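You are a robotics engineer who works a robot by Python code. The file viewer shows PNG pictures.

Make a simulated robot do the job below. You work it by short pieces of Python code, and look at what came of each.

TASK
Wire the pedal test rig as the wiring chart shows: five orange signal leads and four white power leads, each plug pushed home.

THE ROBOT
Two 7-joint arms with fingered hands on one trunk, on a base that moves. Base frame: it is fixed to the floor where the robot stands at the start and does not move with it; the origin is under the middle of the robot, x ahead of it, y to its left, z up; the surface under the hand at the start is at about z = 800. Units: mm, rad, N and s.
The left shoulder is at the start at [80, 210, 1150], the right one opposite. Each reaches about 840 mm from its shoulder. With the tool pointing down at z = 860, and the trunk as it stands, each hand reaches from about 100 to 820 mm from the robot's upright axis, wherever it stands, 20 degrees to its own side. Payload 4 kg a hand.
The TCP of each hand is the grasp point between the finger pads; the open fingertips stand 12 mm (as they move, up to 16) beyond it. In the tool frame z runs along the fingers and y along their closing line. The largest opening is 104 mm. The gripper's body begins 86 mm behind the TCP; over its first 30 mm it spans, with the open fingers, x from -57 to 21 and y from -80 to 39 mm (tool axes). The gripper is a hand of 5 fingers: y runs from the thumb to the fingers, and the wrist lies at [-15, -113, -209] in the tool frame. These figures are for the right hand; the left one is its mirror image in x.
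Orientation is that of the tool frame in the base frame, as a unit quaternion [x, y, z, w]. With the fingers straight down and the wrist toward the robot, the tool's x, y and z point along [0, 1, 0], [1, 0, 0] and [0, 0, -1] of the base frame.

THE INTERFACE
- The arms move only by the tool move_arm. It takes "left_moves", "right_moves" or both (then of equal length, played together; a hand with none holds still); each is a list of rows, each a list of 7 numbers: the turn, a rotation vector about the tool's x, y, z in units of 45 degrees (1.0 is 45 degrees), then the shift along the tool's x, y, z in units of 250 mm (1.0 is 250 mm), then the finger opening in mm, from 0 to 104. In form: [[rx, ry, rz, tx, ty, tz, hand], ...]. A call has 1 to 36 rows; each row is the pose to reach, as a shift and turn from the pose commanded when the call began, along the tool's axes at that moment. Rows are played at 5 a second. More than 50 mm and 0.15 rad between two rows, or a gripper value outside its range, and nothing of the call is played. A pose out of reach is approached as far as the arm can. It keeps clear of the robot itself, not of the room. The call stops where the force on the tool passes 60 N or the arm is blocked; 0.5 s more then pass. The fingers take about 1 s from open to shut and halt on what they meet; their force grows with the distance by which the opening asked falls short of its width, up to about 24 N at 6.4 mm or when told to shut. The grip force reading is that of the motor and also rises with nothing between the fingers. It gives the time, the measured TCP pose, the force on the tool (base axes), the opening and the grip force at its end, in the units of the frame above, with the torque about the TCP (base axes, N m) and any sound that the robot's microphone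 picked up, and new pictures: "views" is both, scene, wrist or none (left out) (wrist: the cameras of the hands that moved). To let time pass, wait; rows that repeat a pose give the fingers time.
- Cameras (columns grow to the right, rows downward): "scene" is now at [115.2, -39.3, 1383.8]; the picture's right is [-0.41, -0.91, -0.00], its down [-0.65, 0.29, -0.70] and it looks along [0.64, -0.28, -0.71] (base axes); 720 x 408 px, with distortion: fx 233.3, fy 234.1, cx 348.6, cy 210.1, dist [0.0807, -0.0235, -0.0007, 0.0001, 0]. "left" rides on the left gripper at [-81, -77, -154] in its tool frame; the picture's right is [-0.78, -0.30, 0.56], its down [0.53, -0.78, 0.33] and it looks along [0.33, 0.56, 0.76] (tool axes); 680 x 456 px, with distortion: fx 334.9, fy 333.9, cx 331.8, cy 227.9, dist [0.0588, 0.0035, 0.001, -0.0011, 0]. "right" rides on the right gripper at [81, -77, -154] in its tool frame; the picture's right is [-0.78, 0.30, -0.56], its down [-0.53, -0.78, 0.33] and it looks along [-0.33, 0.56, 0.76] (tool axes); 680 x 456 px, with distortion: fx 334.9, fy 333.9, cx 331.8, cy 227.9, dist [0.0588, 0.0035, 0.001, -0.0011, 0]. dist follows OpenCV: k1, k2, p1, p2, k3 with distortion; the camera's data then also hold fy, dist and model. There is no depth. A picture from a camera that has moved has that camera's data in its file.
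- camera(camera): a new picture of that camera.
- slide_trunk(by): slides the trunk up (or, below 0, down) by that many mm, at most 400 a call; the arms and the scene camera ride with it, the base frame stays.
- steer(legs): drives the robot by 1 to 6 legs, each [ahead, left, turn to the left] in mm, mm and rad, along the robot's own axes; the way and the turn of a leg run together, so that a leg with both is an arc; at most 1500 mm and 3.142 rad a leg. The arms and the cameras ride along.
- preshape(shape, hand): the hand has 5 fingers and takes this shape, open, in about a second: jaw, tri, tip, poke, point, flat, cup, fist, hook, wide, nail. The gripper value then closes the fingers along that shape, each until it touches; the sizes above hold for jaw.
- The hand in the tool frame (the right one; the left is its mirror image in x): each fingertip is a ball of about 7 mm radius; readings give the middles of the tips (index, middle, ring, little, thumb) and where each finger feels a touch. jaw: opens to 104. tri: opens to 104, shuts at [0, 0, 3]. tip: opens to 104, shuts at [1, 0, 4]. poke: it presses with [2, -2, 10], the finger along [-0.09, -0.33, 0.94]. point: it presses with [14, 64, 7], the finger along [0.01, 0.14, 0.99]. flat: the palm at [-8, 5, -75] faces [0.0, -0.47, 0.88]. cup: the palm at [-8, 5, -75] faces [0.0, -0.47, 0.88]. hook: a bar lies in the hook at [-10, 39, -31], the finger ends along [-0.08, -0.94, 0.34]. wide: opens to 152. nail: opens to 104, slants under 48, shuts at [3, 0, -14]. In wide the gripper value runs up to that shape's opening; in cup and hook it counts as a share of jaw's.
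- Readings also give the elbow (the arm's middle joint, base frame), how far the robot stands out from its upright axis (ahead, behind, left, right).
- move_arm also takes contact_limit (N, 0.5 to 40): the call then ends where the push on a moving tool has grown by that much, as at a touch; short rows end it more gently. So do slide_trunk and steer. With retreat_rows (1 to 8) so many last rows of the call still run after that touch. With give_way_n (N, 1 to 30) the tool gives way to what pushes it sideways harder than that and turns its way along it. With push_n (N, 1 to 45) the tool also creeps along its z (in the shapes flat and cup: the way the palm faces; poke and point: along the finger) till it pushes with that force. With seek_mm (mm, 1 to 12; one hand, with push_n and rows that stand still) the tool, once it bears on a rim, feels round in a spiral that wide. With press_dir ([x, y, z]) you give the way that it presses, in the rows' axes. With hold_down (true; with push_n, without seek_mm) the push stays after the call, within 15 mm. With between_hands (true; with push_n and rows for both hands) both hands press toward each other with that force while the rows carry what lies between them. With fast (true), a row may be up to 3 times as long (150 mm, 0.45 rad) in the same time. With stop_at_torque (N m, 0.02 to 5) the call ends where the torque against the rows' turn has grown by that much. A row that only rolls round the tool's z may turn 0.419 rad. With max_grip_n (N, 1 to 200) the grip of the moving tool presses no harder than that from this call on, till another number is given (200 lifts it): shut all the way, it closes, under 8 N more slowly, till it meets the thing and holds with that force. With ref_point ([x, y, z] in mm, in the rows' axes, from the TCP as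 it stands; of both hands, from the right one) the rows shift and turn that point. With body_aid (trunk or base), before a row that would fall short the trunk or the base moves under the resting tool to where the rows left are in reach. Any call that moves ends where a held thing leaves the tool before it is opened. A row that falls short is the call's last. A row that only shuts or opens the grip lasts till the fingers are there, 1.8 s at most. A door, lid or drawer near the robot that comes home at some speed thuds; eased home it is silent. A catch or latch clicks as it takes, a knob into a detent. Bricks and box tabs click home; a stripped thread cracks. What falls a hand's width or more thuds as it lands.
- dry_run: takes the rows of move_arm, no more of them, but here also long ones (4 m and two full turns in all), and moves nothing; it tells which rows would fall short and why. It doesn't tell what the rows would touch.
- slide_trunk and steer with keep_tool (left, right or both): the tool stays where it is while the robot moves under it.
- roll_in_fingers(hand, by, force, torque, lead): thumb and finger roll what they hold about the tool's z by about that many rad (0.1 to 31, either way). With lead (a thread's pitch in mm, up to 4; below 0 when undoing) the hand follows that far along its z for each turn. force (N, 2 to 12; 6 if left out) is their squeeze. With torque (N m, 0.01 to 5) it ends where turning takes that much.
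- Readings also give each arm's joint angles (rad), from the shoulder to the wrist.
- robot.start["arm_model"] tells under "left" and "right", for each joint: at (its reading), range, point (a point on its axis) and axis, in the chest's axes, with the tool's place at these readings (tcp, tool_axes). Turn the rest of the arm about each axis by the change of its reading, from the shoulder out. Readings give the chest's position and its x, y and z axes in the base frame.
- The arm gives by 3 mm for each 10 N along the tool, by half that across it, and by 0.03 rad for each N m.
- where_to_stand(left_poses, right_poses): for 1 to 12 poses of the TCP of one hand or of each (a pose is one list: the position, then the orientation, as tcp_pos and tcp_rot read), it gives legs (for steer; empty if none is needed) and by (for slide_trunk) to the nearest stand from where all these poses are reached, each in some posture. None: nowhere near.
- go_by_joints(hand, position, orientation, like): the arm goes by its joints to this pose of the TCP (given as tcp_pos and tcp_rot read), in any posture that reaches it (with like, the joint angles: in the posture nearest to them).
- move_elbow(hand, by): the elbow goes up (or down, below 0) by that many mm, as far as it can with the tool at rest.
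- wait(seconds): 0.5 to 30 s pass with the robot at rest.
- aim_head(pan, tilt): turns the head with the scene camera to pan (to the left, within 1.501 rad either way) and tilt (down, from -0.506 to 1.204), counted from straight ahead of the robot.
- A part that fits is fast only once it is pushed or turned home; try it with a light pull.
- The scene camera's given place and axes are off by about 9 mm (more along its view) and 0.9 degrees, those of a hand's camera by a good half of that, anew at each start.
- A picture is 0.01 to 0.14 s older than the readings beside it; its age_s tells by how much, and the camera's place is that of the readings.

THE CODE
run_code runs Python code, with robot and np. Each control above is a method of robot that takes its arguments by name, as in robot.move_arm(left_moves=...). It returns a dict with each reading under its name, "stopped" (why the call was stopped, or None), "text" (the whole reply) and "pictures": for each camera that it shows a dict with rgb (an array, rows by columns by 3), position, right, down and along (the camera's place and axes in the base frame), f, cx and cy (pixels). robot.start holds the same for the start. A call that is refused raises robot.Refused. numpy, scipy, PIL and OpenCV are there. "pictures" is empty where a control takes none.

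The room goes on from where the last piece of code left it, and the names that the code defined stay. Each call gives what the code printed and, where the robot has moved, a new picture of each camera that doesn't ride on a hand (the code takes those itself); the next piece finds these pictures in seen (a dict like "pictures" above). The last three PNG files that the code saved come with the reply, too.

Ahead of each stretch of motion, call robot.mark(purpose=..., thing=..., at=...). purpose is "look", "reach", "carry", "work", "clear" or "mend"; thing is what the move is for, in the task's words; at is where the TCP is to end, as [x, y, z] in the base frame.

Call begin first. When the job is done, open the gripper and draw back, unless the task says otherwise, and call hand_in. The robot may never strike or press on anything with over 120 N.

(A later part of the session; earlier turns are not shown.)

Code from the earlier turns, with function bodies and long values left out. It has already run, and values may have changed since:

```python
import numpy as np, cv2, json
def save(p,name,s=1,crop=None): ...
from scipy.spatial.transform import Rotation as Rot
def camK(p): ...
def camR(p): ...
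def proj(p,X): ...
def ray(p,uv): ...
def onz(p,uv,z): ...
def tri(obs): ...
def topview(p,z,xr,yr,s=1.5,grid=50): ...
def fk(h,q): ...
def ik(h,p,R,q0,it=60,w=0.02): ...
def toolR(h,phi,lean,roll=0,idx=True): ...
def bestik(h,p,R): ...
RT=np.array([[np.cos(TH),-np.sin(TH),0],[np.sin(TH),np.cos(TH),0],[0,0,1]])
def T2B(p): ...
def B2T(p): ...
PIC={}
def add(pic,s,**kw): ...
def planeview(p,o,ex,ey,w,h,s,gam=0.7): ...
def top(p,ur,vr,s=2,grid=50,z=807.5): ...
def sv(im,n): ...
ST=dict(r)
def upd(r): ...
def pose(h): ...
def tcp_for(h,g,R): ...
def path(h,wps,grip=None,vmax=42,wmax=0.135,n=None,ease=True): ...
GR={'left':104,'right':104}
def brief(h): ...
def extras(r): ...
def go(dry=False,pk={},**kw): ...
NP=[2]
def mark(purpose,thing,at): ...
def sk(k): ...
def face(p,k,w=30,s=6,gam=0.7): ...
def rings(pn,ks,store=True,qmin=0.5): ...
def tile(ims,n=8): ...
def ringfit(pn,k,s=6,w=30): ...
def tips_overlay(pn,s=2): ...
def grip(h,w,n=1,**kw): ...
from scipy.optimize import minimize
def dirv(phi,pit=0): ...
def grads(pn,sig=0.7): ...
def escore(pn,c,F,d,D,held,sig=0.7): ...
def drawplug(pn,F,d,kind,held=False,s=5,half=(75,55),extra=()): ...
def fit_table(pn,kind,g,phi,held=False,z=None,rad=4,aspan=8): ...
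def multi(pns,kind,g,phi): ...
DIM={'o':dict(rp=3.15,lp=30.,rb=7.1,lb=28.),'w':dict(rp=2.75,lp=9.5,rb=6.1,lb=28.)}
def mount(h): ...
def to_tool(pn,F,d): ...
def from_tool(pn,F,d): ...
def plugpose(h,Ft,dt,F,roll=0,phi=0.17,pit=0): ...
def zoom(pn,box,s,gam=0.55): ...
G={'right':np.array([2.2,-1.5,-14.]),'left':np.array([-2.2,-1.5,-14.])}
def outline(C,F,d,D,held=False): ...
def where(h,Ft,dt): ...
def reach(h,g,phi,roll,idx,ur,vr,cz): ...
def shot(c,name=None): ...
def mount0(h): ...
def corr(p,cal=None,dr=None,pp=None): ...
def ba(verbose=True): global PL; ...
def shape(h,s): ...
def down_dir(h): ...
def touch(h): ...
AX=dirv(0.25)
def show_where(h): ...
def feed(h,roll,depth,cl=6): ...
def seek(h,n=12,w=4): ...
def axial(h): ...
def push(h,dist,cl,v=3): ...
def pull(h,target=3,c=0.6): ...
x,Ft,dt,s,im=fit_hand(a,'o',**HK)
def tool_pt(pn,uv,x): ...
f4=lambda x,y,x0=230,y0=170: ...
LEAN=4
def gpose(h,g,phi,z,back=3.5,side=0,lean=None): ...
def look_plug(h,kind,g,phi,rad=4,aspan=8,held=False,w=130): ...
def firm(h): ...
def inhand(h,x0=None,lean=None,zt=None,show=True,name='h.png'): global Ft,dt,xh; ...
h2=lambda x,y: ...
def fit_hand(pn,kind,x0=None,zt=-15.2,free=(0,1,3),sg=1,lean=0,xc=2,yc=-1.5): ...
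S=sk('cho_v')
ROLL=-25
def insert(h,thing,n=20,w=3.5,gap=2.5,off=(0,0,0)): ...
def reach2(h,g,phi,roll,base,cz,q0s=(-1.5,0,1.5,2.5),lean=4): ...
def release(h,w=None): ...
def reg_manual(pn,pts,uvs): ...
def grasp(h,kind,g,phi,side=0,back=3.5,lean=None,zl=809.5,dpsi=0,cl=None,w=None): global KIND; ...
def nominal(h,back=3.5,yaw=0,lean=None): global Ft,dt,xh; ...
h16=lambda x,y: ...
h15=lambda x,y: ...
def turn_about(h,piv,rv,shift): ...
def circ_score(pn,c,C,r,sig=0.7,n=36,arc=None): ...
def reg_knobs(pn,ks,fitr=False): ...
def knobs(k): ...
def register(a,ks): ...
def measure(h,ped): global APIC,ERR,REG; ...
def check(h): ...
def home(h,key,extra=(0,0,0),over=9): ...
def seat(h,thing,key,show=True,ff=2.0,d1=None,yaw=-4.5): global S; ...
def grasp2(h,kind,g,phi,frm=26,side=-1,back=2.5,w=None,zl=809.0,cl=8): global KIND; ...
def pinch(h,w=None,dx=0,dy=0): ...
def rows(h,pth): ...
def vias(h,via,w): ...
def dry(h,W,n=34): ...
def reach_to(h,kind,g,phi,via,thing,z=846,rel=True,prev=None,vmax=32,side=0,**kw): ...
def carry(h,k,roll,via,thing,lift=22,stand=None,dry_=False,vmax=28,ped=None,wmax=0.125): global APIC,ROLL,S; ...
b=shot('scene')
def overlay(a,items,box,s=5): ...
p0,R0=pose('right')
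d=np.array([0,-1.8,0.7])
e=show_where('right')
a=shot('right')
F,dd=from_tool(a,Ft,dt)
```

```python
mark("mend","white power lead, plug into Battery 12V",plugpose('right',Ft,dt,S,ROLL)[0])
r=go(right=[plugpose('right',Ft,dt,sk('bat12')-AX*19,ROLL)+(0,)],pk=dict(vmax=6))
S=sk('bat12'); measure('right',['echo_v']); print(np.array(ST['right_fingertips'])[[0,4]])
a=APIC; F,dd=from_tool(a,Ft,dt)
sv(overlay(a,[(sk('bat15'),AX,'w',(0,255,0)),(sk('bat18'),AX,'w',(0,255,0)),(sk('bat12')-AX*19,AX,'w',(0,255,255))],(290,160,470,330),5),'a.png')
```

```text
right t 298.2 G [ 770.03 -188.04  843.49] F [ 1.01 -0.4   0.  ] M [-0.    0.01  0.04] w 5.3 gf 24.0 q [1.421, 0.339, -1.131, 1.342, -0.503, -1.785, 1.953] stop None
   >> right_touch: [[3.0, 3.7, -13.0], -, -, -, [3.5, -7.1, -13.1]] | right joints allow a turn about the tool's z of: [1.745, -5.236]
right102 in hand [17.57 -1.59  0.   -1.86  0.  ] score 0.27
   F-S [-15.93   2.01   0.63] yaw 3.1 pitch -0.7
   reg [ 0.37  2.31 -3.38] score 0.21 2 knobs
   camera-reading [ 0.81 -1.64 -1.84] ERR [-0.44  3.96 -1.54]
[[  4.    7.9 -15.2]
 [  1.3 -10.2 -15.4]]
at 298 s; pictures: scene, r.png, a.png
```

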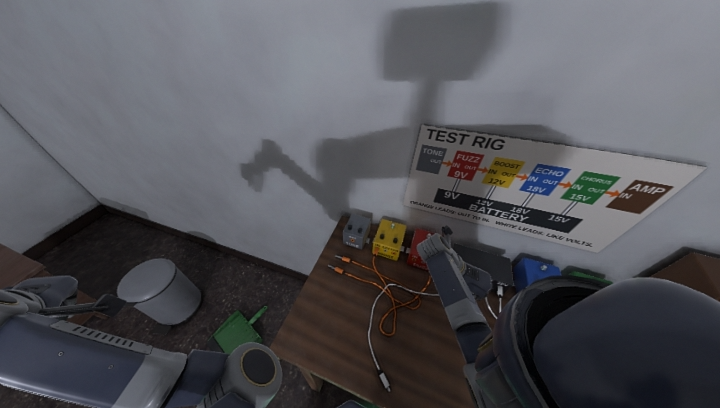

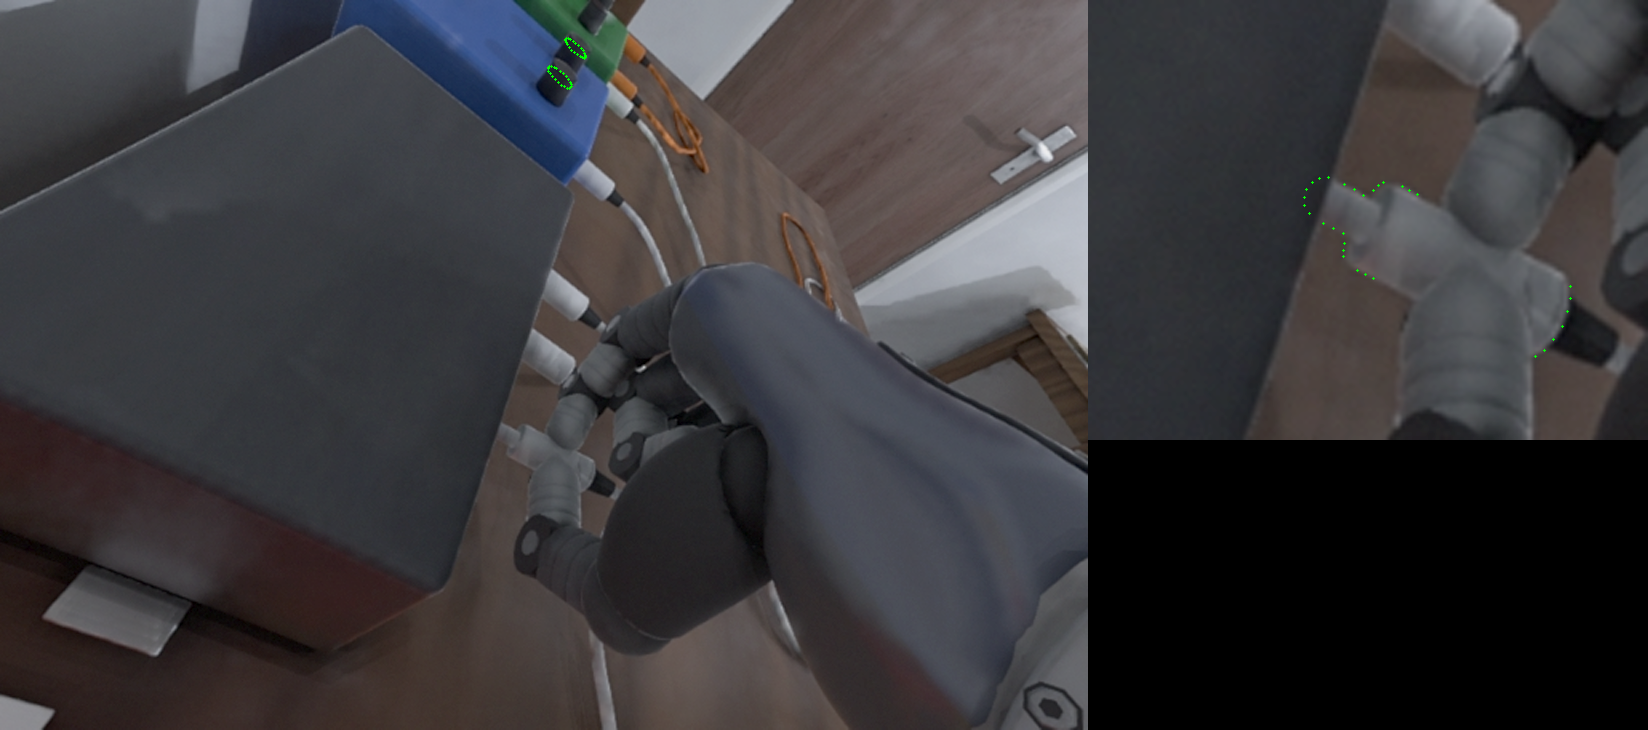

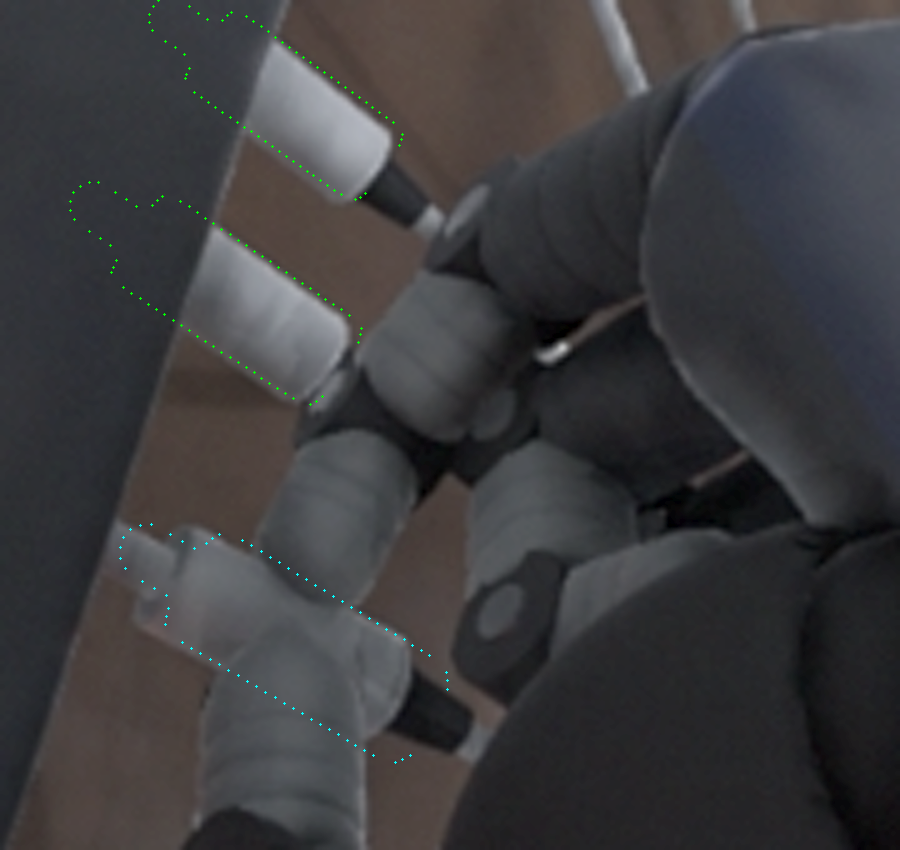

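```python
Fr=where('right',Ft,dt)[0]; R_=pose('right')[1]; tip=Fr+R_@dt*9.5; print(tip-S)
T=np.array([S[0],tip[1]-0.2,tip[2]])
mark("work","white power lead, plug into Battery 12V",plugpose('right',Ft,dt,S,ROLL)[0])
r=go(right=[plugpose('right',Ft,dt,T-AX*13,ROLL)+(0,),plugpose('right',Ft,dt,T-AX*3.5,ROLL)+(0,)],pk=dict(vmax=3),contact_limit=7)
S=T; e=show_where('right'); print('depth',9.5+e[0]+0.15*axial('right'))
a=shot('right'); F,dd=from_tool(a,Ft,dt); print(F-sk('bat12'))
sv(overlay(a,[(sk('bat15'),AX,'w',(0,255,0)),(sk('bat18'),AX,'w',(0,255,0)),(sk('bat12'),AX,'w',(0,255,255))],(290,160,470,330),5),'a.png')
```

```text
[-6.44  2.51  0.51]
right t 299.8 G [ 779.16 -188.5   841.01] F [-5.63 -1.42  1.7 ] M [ 0.02 -0.06  0.06] w 4.4 gf 23.6 q [1.337, 0.391, -1.082, 1.276, -0.45, -1.81, 2.023] stop None
   >> right_touch: [[3.4, 3.8, -12.2], -, -, -, [3.0, -7.4, -11.6]] | right joints allow a turn about the tool's z of: [1.396, -5.061]
   F-S [-6.72 -1.66 -2.13] yaw 0.1 pitch 0.1
depth 1.9374730376309084
[-5.61  0.79 -1.75]
at 300 s; pictures: scene, a.png
```

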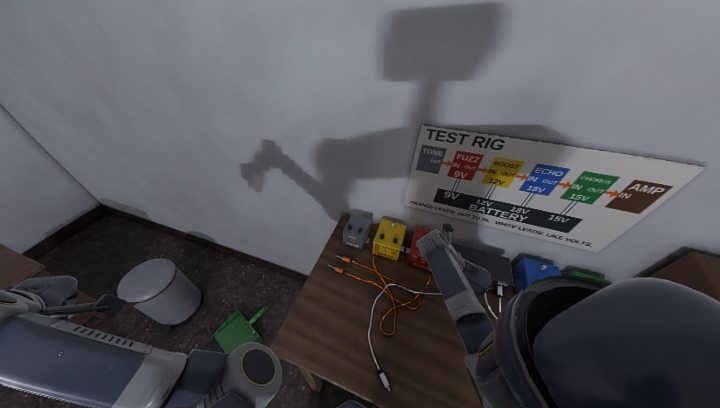

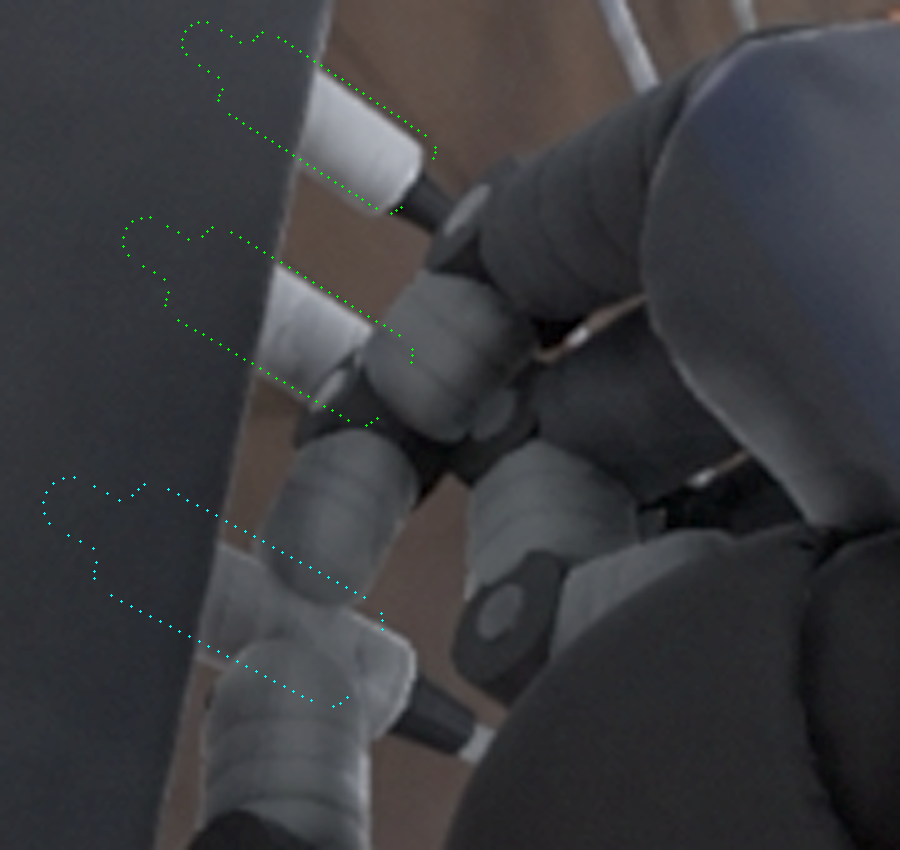

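```python
REG=np.zeros(3)
sn=home('right','bat12',extra=(0,1.5,0.8))
a=shot('right')
sv(overlay(a,[(sk('bat15'),AX,'w',(0,255,0)),(sk('bat18'),AX,'w',(0,255,0)),(sk('bat12'),AX,'w',(0,255,255))],(290,160,470,330),5),'r.png')
```

```text
right t 301.4 G [ 789.56 -185.03  843.72] F [-14.57  -0.29   4.4 ] M [-0.01 -0.15  0.04] w 4.6 gf 24.1 q [1.227, 0.466, -1.009, 1.182, -0.372, -1.855, 2.101] stop None
   >> right_touch: [[1.4, 5.1, -10.5], -, -, -, [-3.4, -5.7, -10.2]] | right joints allow a turn about the tool's z of: [1.222, -5.061]
   F-S [3.72 0.44 0.59] yaw -4.4 pitch 0.1
no snap
at 302 s; pictures: scene, r.png
```

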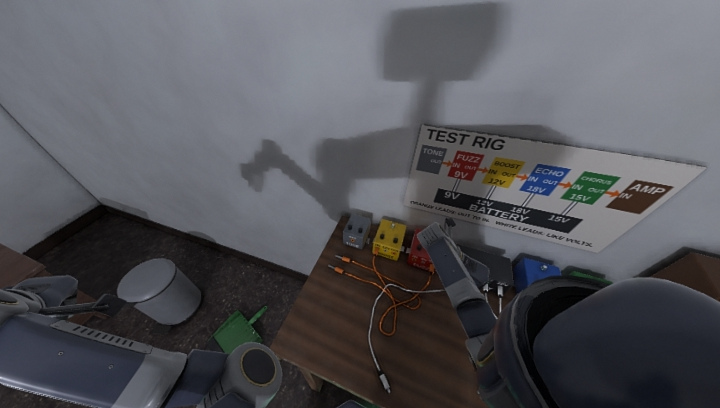

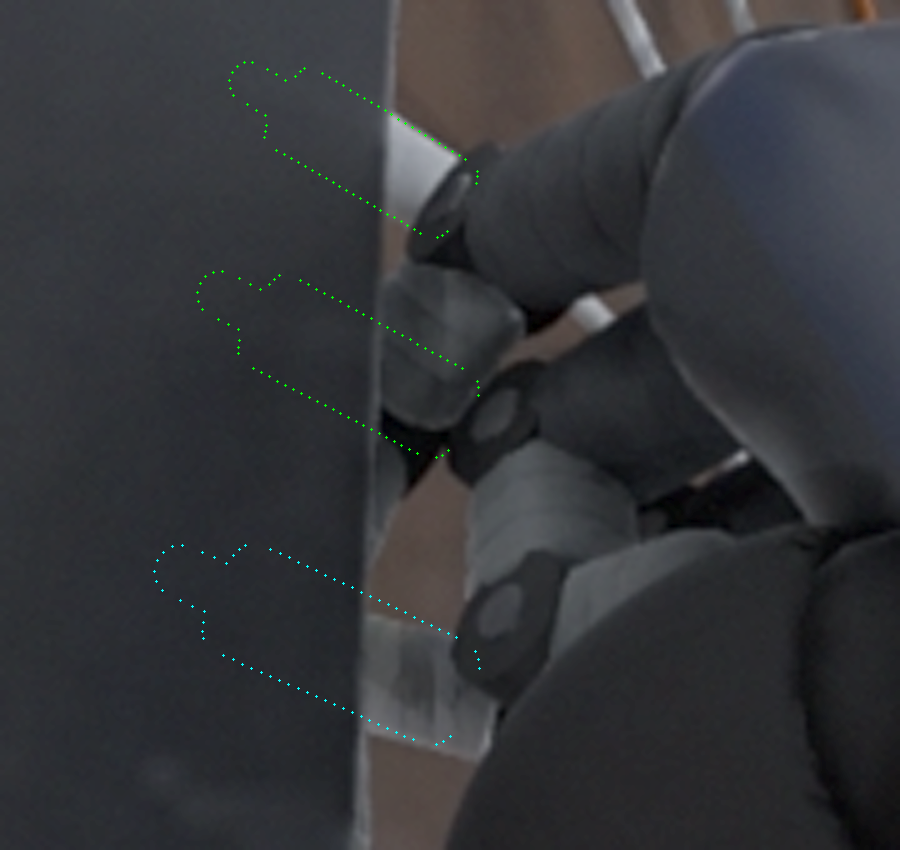

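```python
r=upd(robot.wait(seconds=0.5)); brief('right'); extras(r); print(np.array(ST['right_fingertips'])[[0,4]]); show_where('right')
a=shot('right'); sv(zoom(a,(0,0,680,456),2,0.7),'a.png')
b=shot('scene'); sv(zoom(b,(400,200,540,330),7,0.7),'b.png')
```

```text
right t 302.9 G [ 794.41 -184.8   842.52] F [-5.76  0.6   0.8 ] M [0.01 0.   0.04] w 4.4 gf 23.9 q [1.222, 0.473, -1.007, 1.175, -0.367, -1.848, 2.1] stop None
   >> left_mean force: [0.07, -0.03, -0.13] | right_mean force: [-5.05, 1.91, 0.69] | right_touch: [[1.2, 5.5, -9.8], -, -, -, [0.2, -7.2, -9.3]]
[[  4.6   7.7 -14.3]
 [  0.6 -10.8 -15.1]]
   F-S [ 8.57  0.71 -0.62] yaw -4.3 pitch 0.1
at 303 s; pictures: scene, a.png, b.png
```

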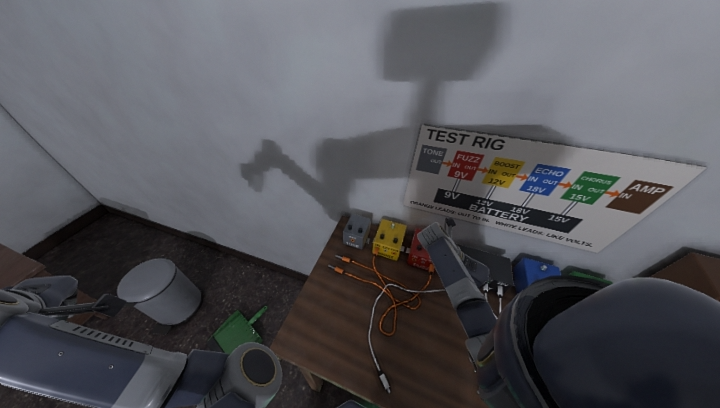

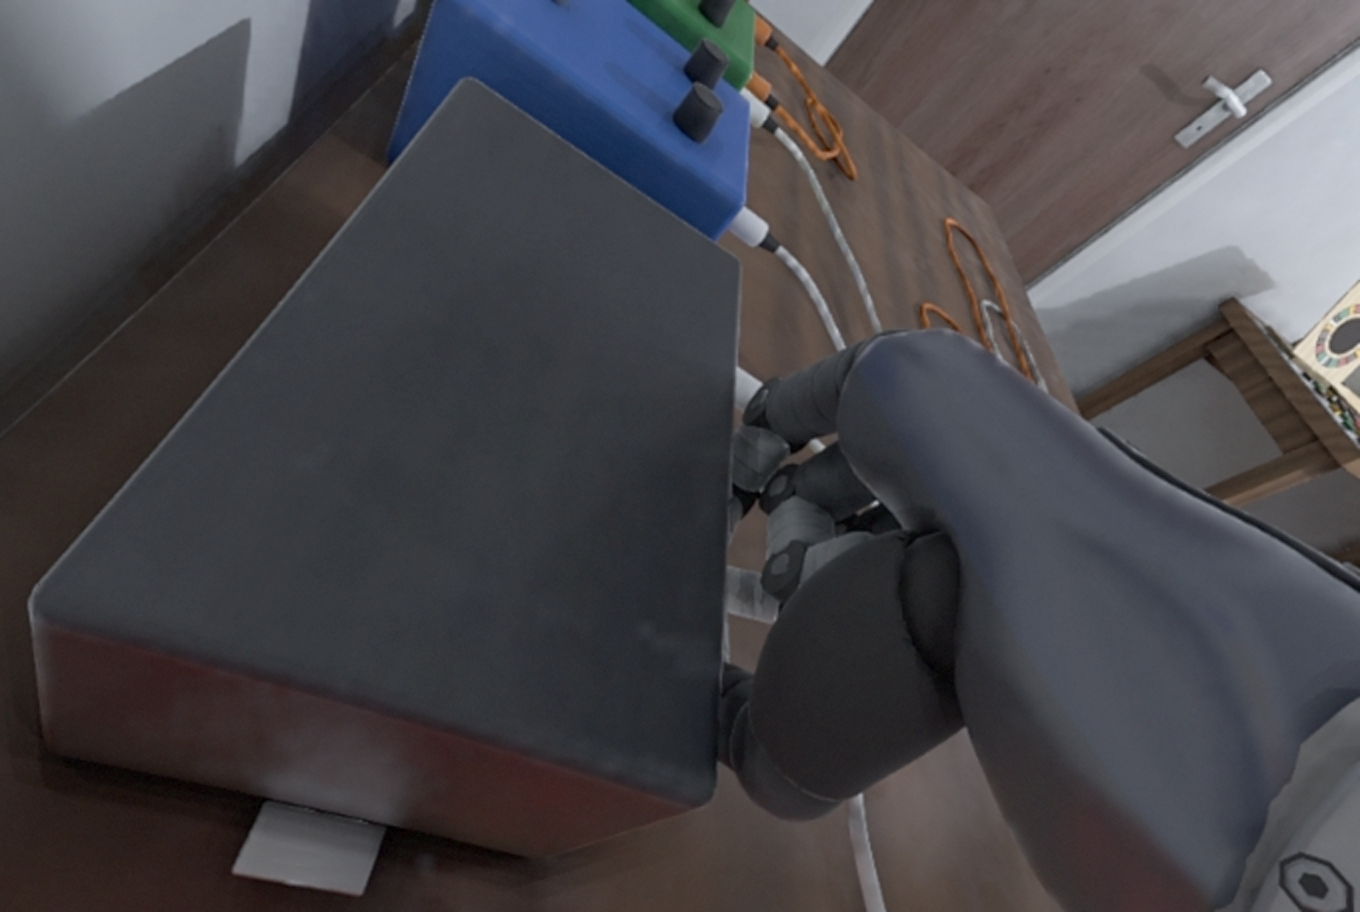

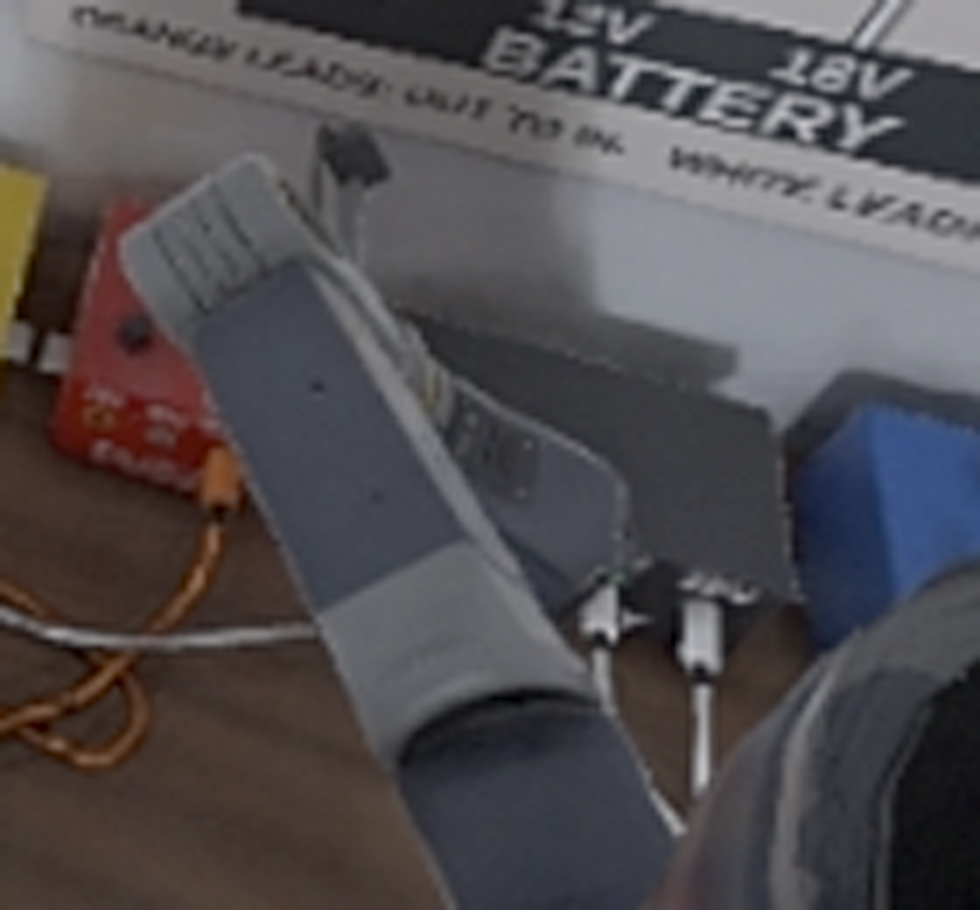

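```python
mark("mend","white power lead, plug for Battery 12V",pose('right')[0]+[-40,5,0])
p0,R0=pose('right')
r=go(right=[(p0+[-14,0,-1],R0,0),(p0+[-42,6,-4],R0,0)],pk=dict(vmax=7),contact_limit=10)
print(np.array(ST['right_fingertips'])[[0,4]])
a=shot('right'); sv(zoom(a,(270,160,470,360),5,0.7),'a.png')
```

```text
right t 305.4 G [ 754.16 -179.7   838.53] F [0.23 0.36 0.1 ] M [0.   0.   0.02] w 1.8 gf 23.4 q [1.356, 0.335, -1.091, 1.319, -0.475, -1.871, 2.08] stop None
   >> right_touch: [[-0.2, 4.2, -9.0], -, -, -, [-1.8, -6.2, -8.2]] | right joints allow a turn about the tool's z of: [1.571, -5.411]
[[  4.4   8.1 -13.1]
 [  1.1 -12.  -13.7]]
at 305 s; pictures: scene, a.png
```

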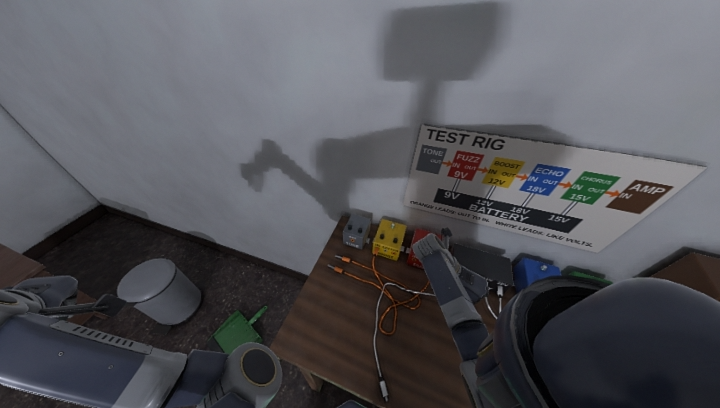

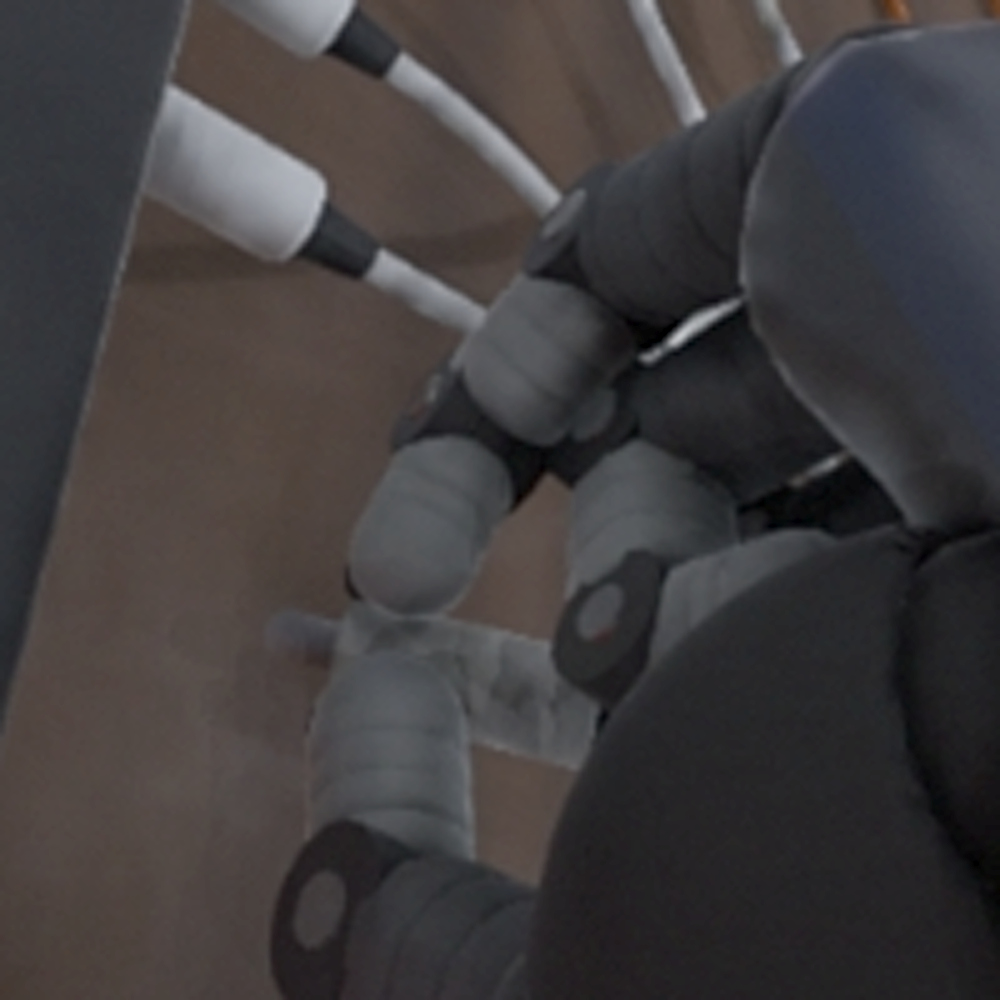

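```python
b=shot('scene')
sv(top(PIC[b],(330,900),(-300,320),2,50,z=803),'b.png')
```

```text
at 305 s; pictures: b.png
```

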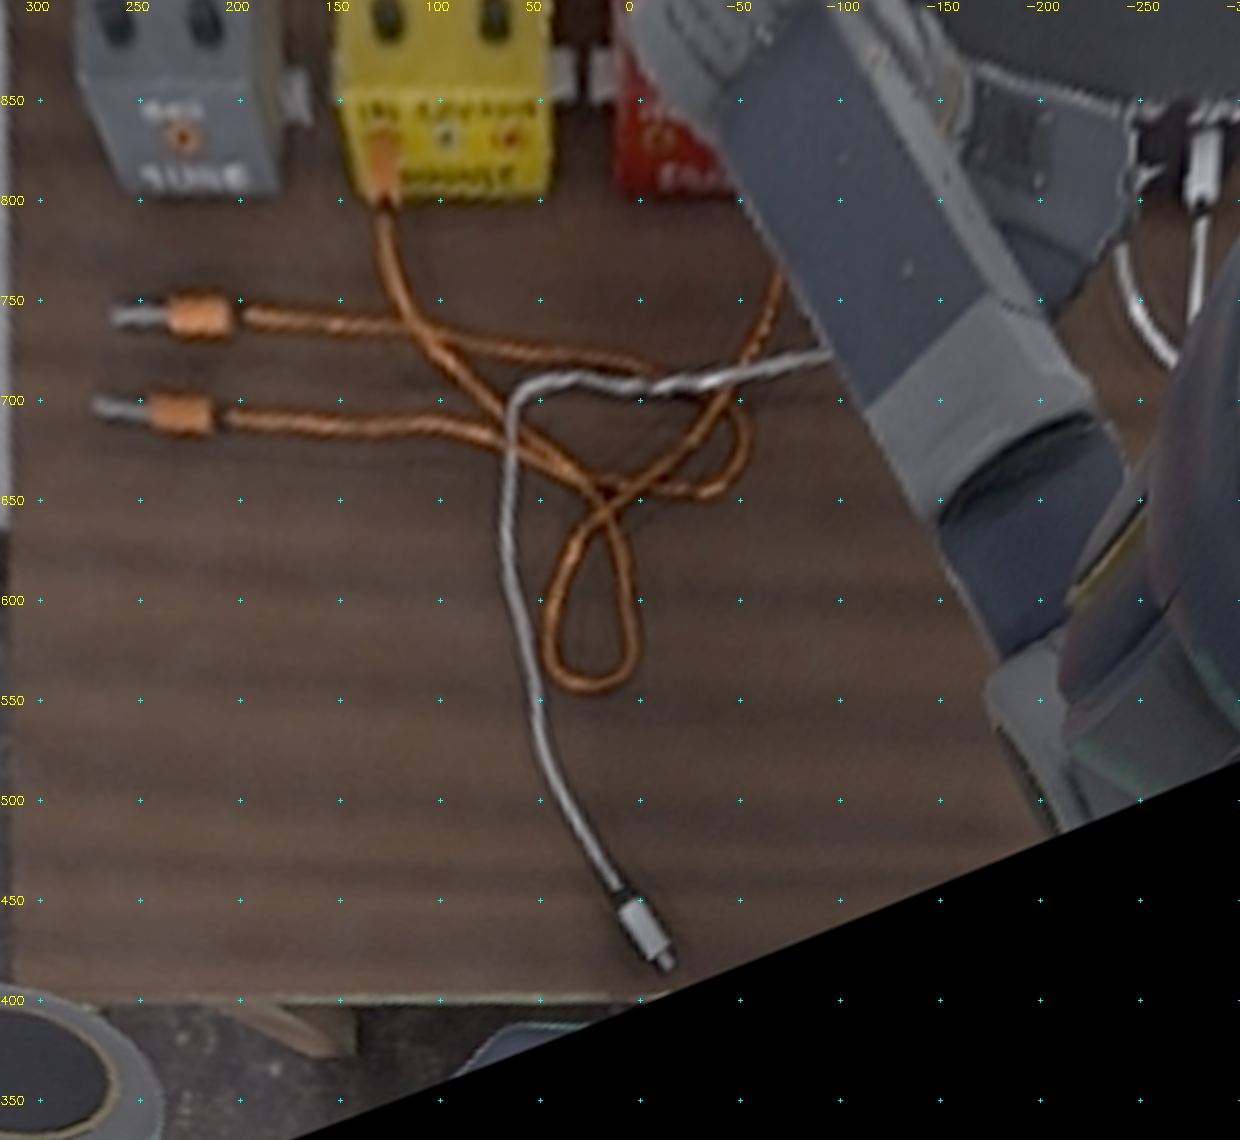

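```python
R=toolR('right',-6,LEAN,0)
mark("mend","white power lead, plug for Battery 12V",tcp_for('right',[757,-178,812],R))
r=go(right=[(tcp_for('right',[757,-178,822],R),R,0),(tcp_for('right',[757,-178,811.5],R),R,0)],pk=dict(vmax=7,wmax=0.07),contact_limit=4)
grip('right',21)
g,ph=look_plug('right','w',(744,-177),8,rad=8,aspan=20)
```

```text
right t 307.5 G [ 756.67 -179.79  815.9 ] F [ 0.04 -0.2  -0.1 ] M [-0.02 -0.   -0.01] w 0.5 gf 24.3 q [1.433, 0.295, -1.021, 1.349, -0.372, -1.733, 2.005] stop stopped in row 7 (right hand): the force on the tool changed by as much as was asked; the commanded pose now lies on the row's line, as far along as the tool got
   >> right_touch: [[-0.2, 3.6, -8.5], -, -, -, [-1.8, -6.8, -7.0]] | right joints allow a turn about the tool's z of: [1.396, -4.887] | stopped in row 7 (right hand): the force on the tool changed by as much as was asked; the commanded pose now lies on the row's line, as far along as the tool got
right t 308.8 G [ 758.14 -178.42  814.9 ] F [ 1.17  1.69 -0.8 ] M [0.01 0.05 0.06] w 24.3 gf 0.0 q [1.431, 0.295, -1.023, 1.347, -0.37, -1.733, 2.004] stop None
   >> left_mean force: [-0.19, -0.15, -0.19] | right_mean force: [1.01, 1.1, -0.63] | right joints allow a turn about the tool's z of: [1.396, -4.887]
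   tips [[2.4, 21.1, -12.7], [3.1, -19.4, -14.5]]
right110 plug [ 745.36 -181.73  806.  ] phi 13.5 score 0.39
at 309 s; pictures: scene, a.png
```

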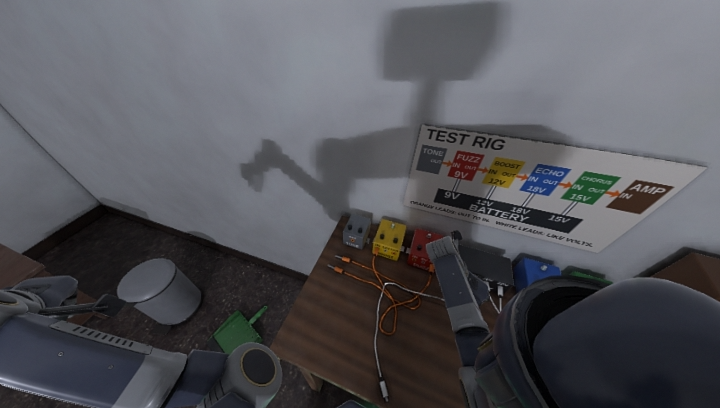

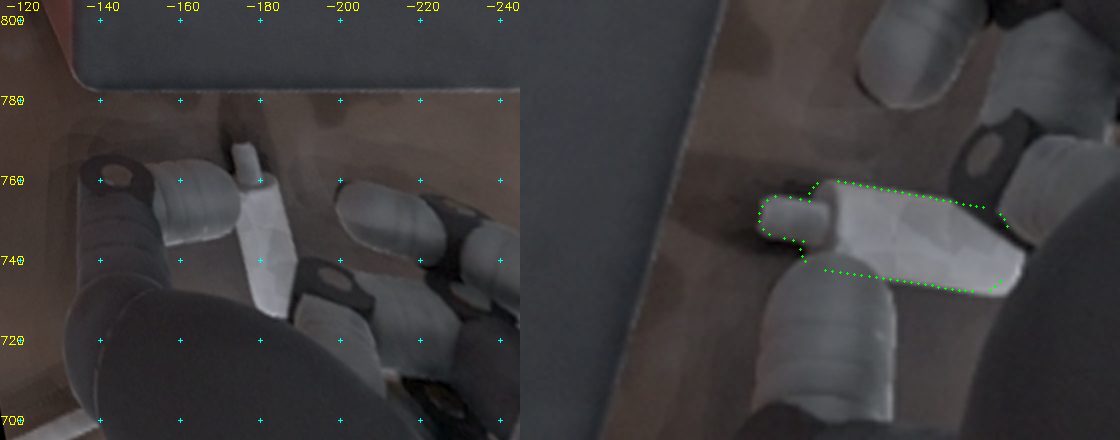

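```python
# robust nominal mount (median), settled pose from a picture
Ms=[];
for k,p in PIC.items():
    if p['cam']=='right' and 'st' in p:
        st=p['st'];R=Rot.from_quat(st['right_tcp_rot']).as_matrix()
        Ms.append((k,R.T@camR(p).T,R.T@(np.array(p['position'])-st['right_tcp_pos'])))
tm0=np.median([m[2] for m in Ms],0); Rm0=Rot.from_matrix(np.array([m[1] for m in Ms])).mean().as_matrix()
print(tm0, mount0('right')[1])
def picpose(p):
    R=camR(p).T@Rm0.T; return np.array(p['position'])-R@tm0,R
for k,_,_ in Ms[-30:]:
    p=PIC[k]; P,R=picpose(p); st=p['st']; R1=Rot.from_quat(st['right_tcp_rot']).as_matrix()
    print(k,B2T(P-st['right_tcp_pos']),np.degrees(B2T(Rot.from_matrix(R@R1.T).as_rotvec())),p.get('age_s'))
print(PIC[Ms[-1][0]]['position'],PIC[Ms[-1][0]]['right'])
```

```text
[  80.96  -76.15 -152.69] [  80.96  -76.21 -152.72]
right74 [-0.96 -1.69  0.16] [-0.04 -0.   -0.01] 0.103
right75 [ 0.1  -1.03 -0.48] [0.03 0.07 0.02] 0.083
right76 [ 1.03 -0.93 -1.23] [ 0.02  0.05 -0.01] 0.096
right78 [0.78 0.28 0.7 ] [0.06 0.08 0.06] 0.093
right79 [-0.48  0.62 -0.49] [ 0.14 -0.15 -0.06] 0.088
right80 [-1.07 -0.29  1.23] [ 0.1   0.01 -0.05] 0.089
right81 [-1.07 -0.29  1.23] [ 0.1   0.01 -0.05] 0.089
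right83 [ 0.22 -0.69  0.17] [ 0.04 -0.11 -0.03] 0.101
right84 [-0.2  -1.28  1.53] [-0.08 -0.04 -0.12] 0.087
right85 [ 1.59 -0.87 -0.58] [ 0.08 -0.01  0.07] 0.074
right86 [ 0.31  0.51 -0.4 ] [-0.07  0.08  0.13] 0.071
right87 [-0.8  -2.27 -0.02] [0.06 0.04 0.15] 0.083
right88 [-1.61 -1.78 -1.02] [ 0.19  0.02 -0.  ] 0.079
right90 [-0.74 -2.18  0.43] [-0.02  0.05  0.13] 0.101
right91 [ 0.64 -1.89  1.29] [-0.   -0.01  0.  ] 0.094
right92 [ 0.23 -1.76  1.58] [0.09 0.13 0.01] 0.098
right94 [-0.93 -2.78 -0.99] [-0.18  0.2  -0.02] 0.085
right95 [-0.39 -3.57  0.66] [-0.07  0.02 -0.01] 0.09
right96 [ 0.62 -3.13 -1.32] [-0.12 -0.09  0.09] 0.081
right97 [0.17 1.61 0.45] [ 0.14  0.04 -0.2 ] 0.088
right98 [ 1.48 -0.38  0.29] [-0.1  -0.15 -0.11] 0.074
right100 [ 1.48 -0.38  0.29] [-0.1  -0.15 -0.11] 0.074
right101 [ 1.12 -1.62 -0.87] [-0.01 -0.16 -0.08] 0.087
right102 [ 0.71 -1.48 -1.87] [ 0.14 -0.07 -0.01] 0.077
right103 [ 1.    0.26 -0.1 ] [-0.06  0.03  0.01] 0.073
right104 [ 0.48 -1.66  1.33] [-0.12  0.   -0.03] 0.076
right105 [ 5.24 -1.27 -0.86] [ 0.07 -0.03  0.36] 0.095
right106 [ 0.48 -1.63  0.4 ] [ 0.08 -0.    0.24] 0.07
right108 [ 0.8  -0.69 -1.16] [-0.11 -0.01  0.03] 0.088
right110 [ 0.5  -1.33  0.67] [-0.02 -0.01 -0.08] 0.081
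[ 793.1 -284.9  958.3] [-0.86 -0.02  0.51]
at 309 s; pictures: none, as the robot has not moved
```

```python
def fit_rel(a,h='right'):
    """offset of the picture's pose from the reading, at the grasp point"""
    F,d=from_tool(a,G[h],AX); p,R=pose(h); return F-(p+R@G[h])
off=fit_rel('right110'); print(off)
g_=g-off*[1,1,0]
mark("mend","white power lead, plug for Battery 12V",gpose('right',g_,ph,806)[0])
KIND='w'
go(right=[gpose('right',g_,ph,813,2.5)+(21,),gpose('right',g_,ph,809.5,2.5)+(21,)],pk=dict(vmax=7,wmax=0.08),contact_limit=8)
g2,ph2=look_plug('right','w',g,ph,held=True); print(fit_rel('right%d'%(NP[0]-1)))
```

```text
[ 0.5  -1.39  0.64]
right t 310.7 G [ 741.17 -180.25  812.43] F [-1.78  0.64  0.5 ] M [-0.06 -0.06 -0.04] w 21.2 gf 0.1 q [1.592, 0.0, -0.902, 1.531, -0.639, -1.401, 1.538] stop None
   >> right joints allow a turn about the tool's z of: [1.571, -4.363]
right111 plug [ 743.73 -181.91  806.  ] phi 14.8 score 0.47
[-0.95 -1.41  1.3 ]
at 311 s; pictures: scene, a.png
```

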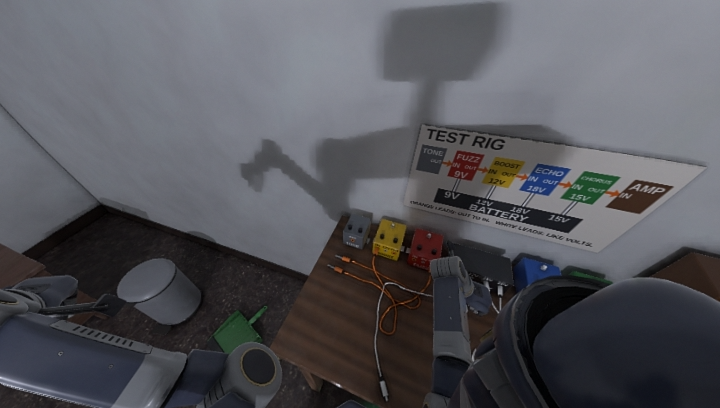

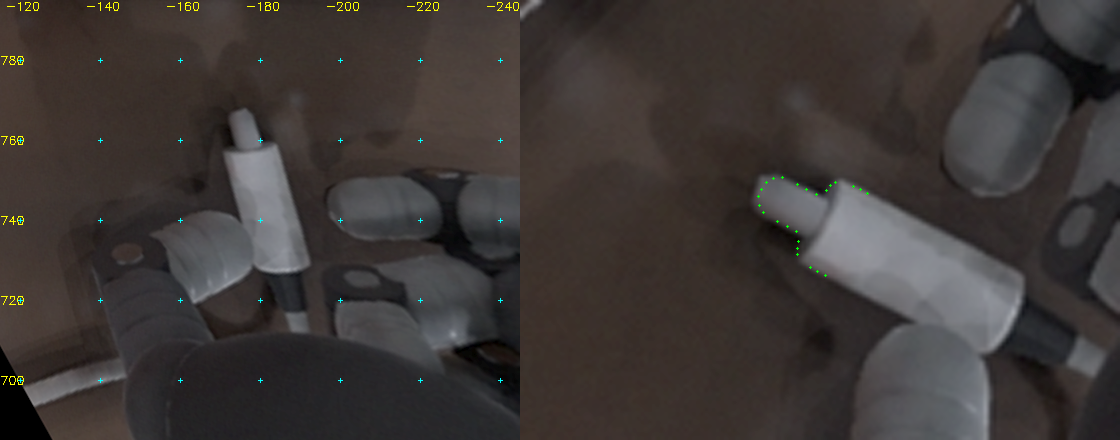

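```python
def outline2(C,F,d,D):
    a,b=outline(C,F,d,D,False); return a,b
def fit5(pn,kind,g,phi,zs=(806,809,812),pits=(0,-8,-16),held=False):
    c=corr(PIC[pn]); D=DIM[kind]; C=B2T(c['position']); out=[]
    for z in zs:
        for pit in pits:
            g0=np.array([g[0],g[1],806.]); g0=g0+(C-g0)*(z-806)/(C[2]-806)
            def un(x): d=dirv(x[3],x[4]); return x[:3]+d*14,d
            f=lambda x,s:-escore(pn,c,*un(x),D,held,s)
            x=np.r_[g0,phi,pit]
            for s in (1.2,0.7):
                r=minimize(f,x,args=(s,),method='Nelder-Mead',options=dict(initial_simplex=np.vstack([x,x+np.diag([1,1,1.5,2,3])]),xatol=.03,fatol=1e-5)); x=r.x
            out.append((-r.fun,x))
    out.sort(key=lambda t:-t[0]); return out
o=fit5('right111','w',g2,ph2)
for s,x in o[:5]: print('%.3f'%s,x)
x=o[0][1]; d=dirv(x[3],x[4]); sv(drawplug('right111',x[:3]+d*14,d,'w',False,s=6),'a.png')
o=fit5('right94','w',(508.66,-21.46),221.4,pits=(0,-6,6),zs=(803,806,809))
for s,x in o[:4]: print('ref %.3f'%s,x)
```

```text
0.478 [ 743.47 -181.37  807.64    9.15  -13.19]
0.478 [ 743.47 -181.37  807.64    9.12  -13.25]
0.478 [ 743.47 -181.37  807.64    9.12  -13.25]
0.478 [ 743.47 -181.36  807.65    9.17  -13.12]
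0.478 [ 743.47 -181.37  807.64    9.11  -13.29]
ref 0.542 [507.27 -22.82 806.24 228.18  17.54]
ref 0.542 [507.27 -22.81 806.22 228.18  17.54]
ref 0.542 [507.26 -22.92 806.42 228.18  17.58]
ref 0.542 [507.26 -22.93 806.43 228.2   17.61]
at 311 s; pictures: a.png
```

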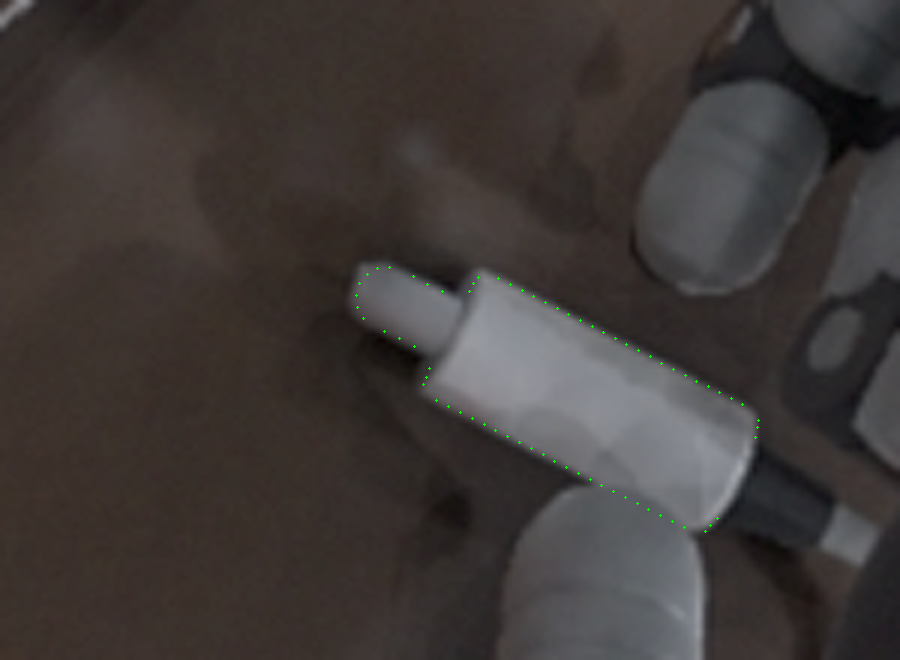

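```python
r=upd(robot.move_arm(right_moves=[[0,0,0,0,0,z/250,w] for z,w in ((2.2,21),(2.2,21),(2.2,0),(2.2,0),(2.2,0))],max_grip_n=8)); GR['right']=0; brief('right'); print(touch('right'))
r=upd(robot.move_arm(right_moves=[[0,0,0,0,0,0,0]]*3,push_n=5,press_dir=down_dir('right'),max_grip_n=8)); brief('right'); print(touch('right'))
a=shot('right')
def touches(h):
    import re
    t=touch(h)[0]; v=re.findall(r'\[(-?[\d.]+), (-?[\d.]+), (-?[\d.]+)\]',t); return np.array(v,float)
def fit_hand2(pn,kind,zt,pit0=0):
    """axis passes through the pinch line; free: x of the shoulder, y at the pinch, yaw, pitch"""
    c=corr(PIC[pn]);D=DIM[kind]; Rm,tm=mount('right'); Rc=camR(c); M=RT.T@Rc.T@Rm.T; o=B2T(c['position'])-M@tm
    a=np.radians(LEAN); L=np.array([[np.cos(a),0,-np.sin(a)],[0,1,0],[np.sin(a),0,np.cos(a)]])
    def un(x):
        d=L@dirv(x[2],x[3]); return np.array([2,x[1],zt])+d*x[0],d
    def f(x,sig): F,d=un(x); return -escore(pn,c,M@F+o,M@d,D,'hand',sig)
    st=[np.array([a_,b,e,p]) for a_ in np.arange(13,22,1.5) for b in (-2,-0.7,0.6) for e in (-8,-4,0,4) for p in (-8,0,8)]
    sc=[f(x,1.2) for x in st]; out=[]
    for i in np.argsort(sc)[:6]:
        x=st[i]; r=minimize(f,x,args=(0.7,),method='Nelder-Mead',options=dict(initial_simplex=np.vstack([x,x+np.diag([.7,.7,1.5,3])]),xatol=.02,fatol=1e-5)); out.append((-r.fun,r.x))
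    out.sort(key=lambda t:-t[0]); x=out[0][1]; F,d=un(x)
    return out,F,d,drawplug(pn,M@F+o,M@d,kind,'hand',s=4,half=(70,55))
ims=[]
for n in ['right95','right96','right97',a]:
    out,F,d,im=fit_hand2(n,'w',-14.2); ims.append(im); print(n,[('%.3f'%s,np.round(x,1).tolist()) for s,x in out[:3]])
sv(np.vstack([np.hstack(ims[:2]),np.hstack(ims[2:])]),'a.png')
```

```text
right t 313.0 G [ 739.58 -180.82  808.53] F [0.03 0.31 1.2 ] M [0.03 0.02 0.02] w 6.3 gf 8.7 q [1.59, 0.0, -0.901, 1.522, -0.637, -1.395, 1.539] stop None
['right_touch: [[3.7, 3.9, -13.1], -, -, -, [2.2, -7.4, -14.7]]']
right t 314.0 G [ 741.22 -181.46  806.73] F [ 0.12 -0.08  4.6 ] M [-0.04 -0.04  0.  ] w 6.6 gf 8.3 q [1.59, -0.002, -0.899, 1.511, -0.641, -1.384, 1.546] stop None
['right_touch: [[4.0, 6.1, -11.4], -, -, -, [2.8, -8.0, -15.3]]']
right95 [('0.514', [13.6, -0.8, -5.8, -2.6]), ('0.514', [13.6, -0.8, -5.8, -2.6]), ('0.514', [13.6, -0.8, -5.8, -2.6])]
right96 [('0.534', [16.8, -0.3, -8.5, -1.8]), ('0.534', [16.8, -0.3, -8.5, -1.8]), ('0.534', [16.8, -0.3, -8.5, -1.8])]
right97 [('0.320', [19.1, -2.1, -1.6, -4.9]), ('0.320', [19.1, -2.1, -1.7, -5.0]), ('0.320', [19.1, -2.1, -1.7, -5.0])]
right112 [('0.559', [19.1, -0.9, -2.2, 1.8]), ('0.559', [19.0, -0.9, -2.2, 2.0]), ('0.559', [19.0, -0.9, -2.2, 2.0])]
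at 314 s; pictures: scene, a.png
```

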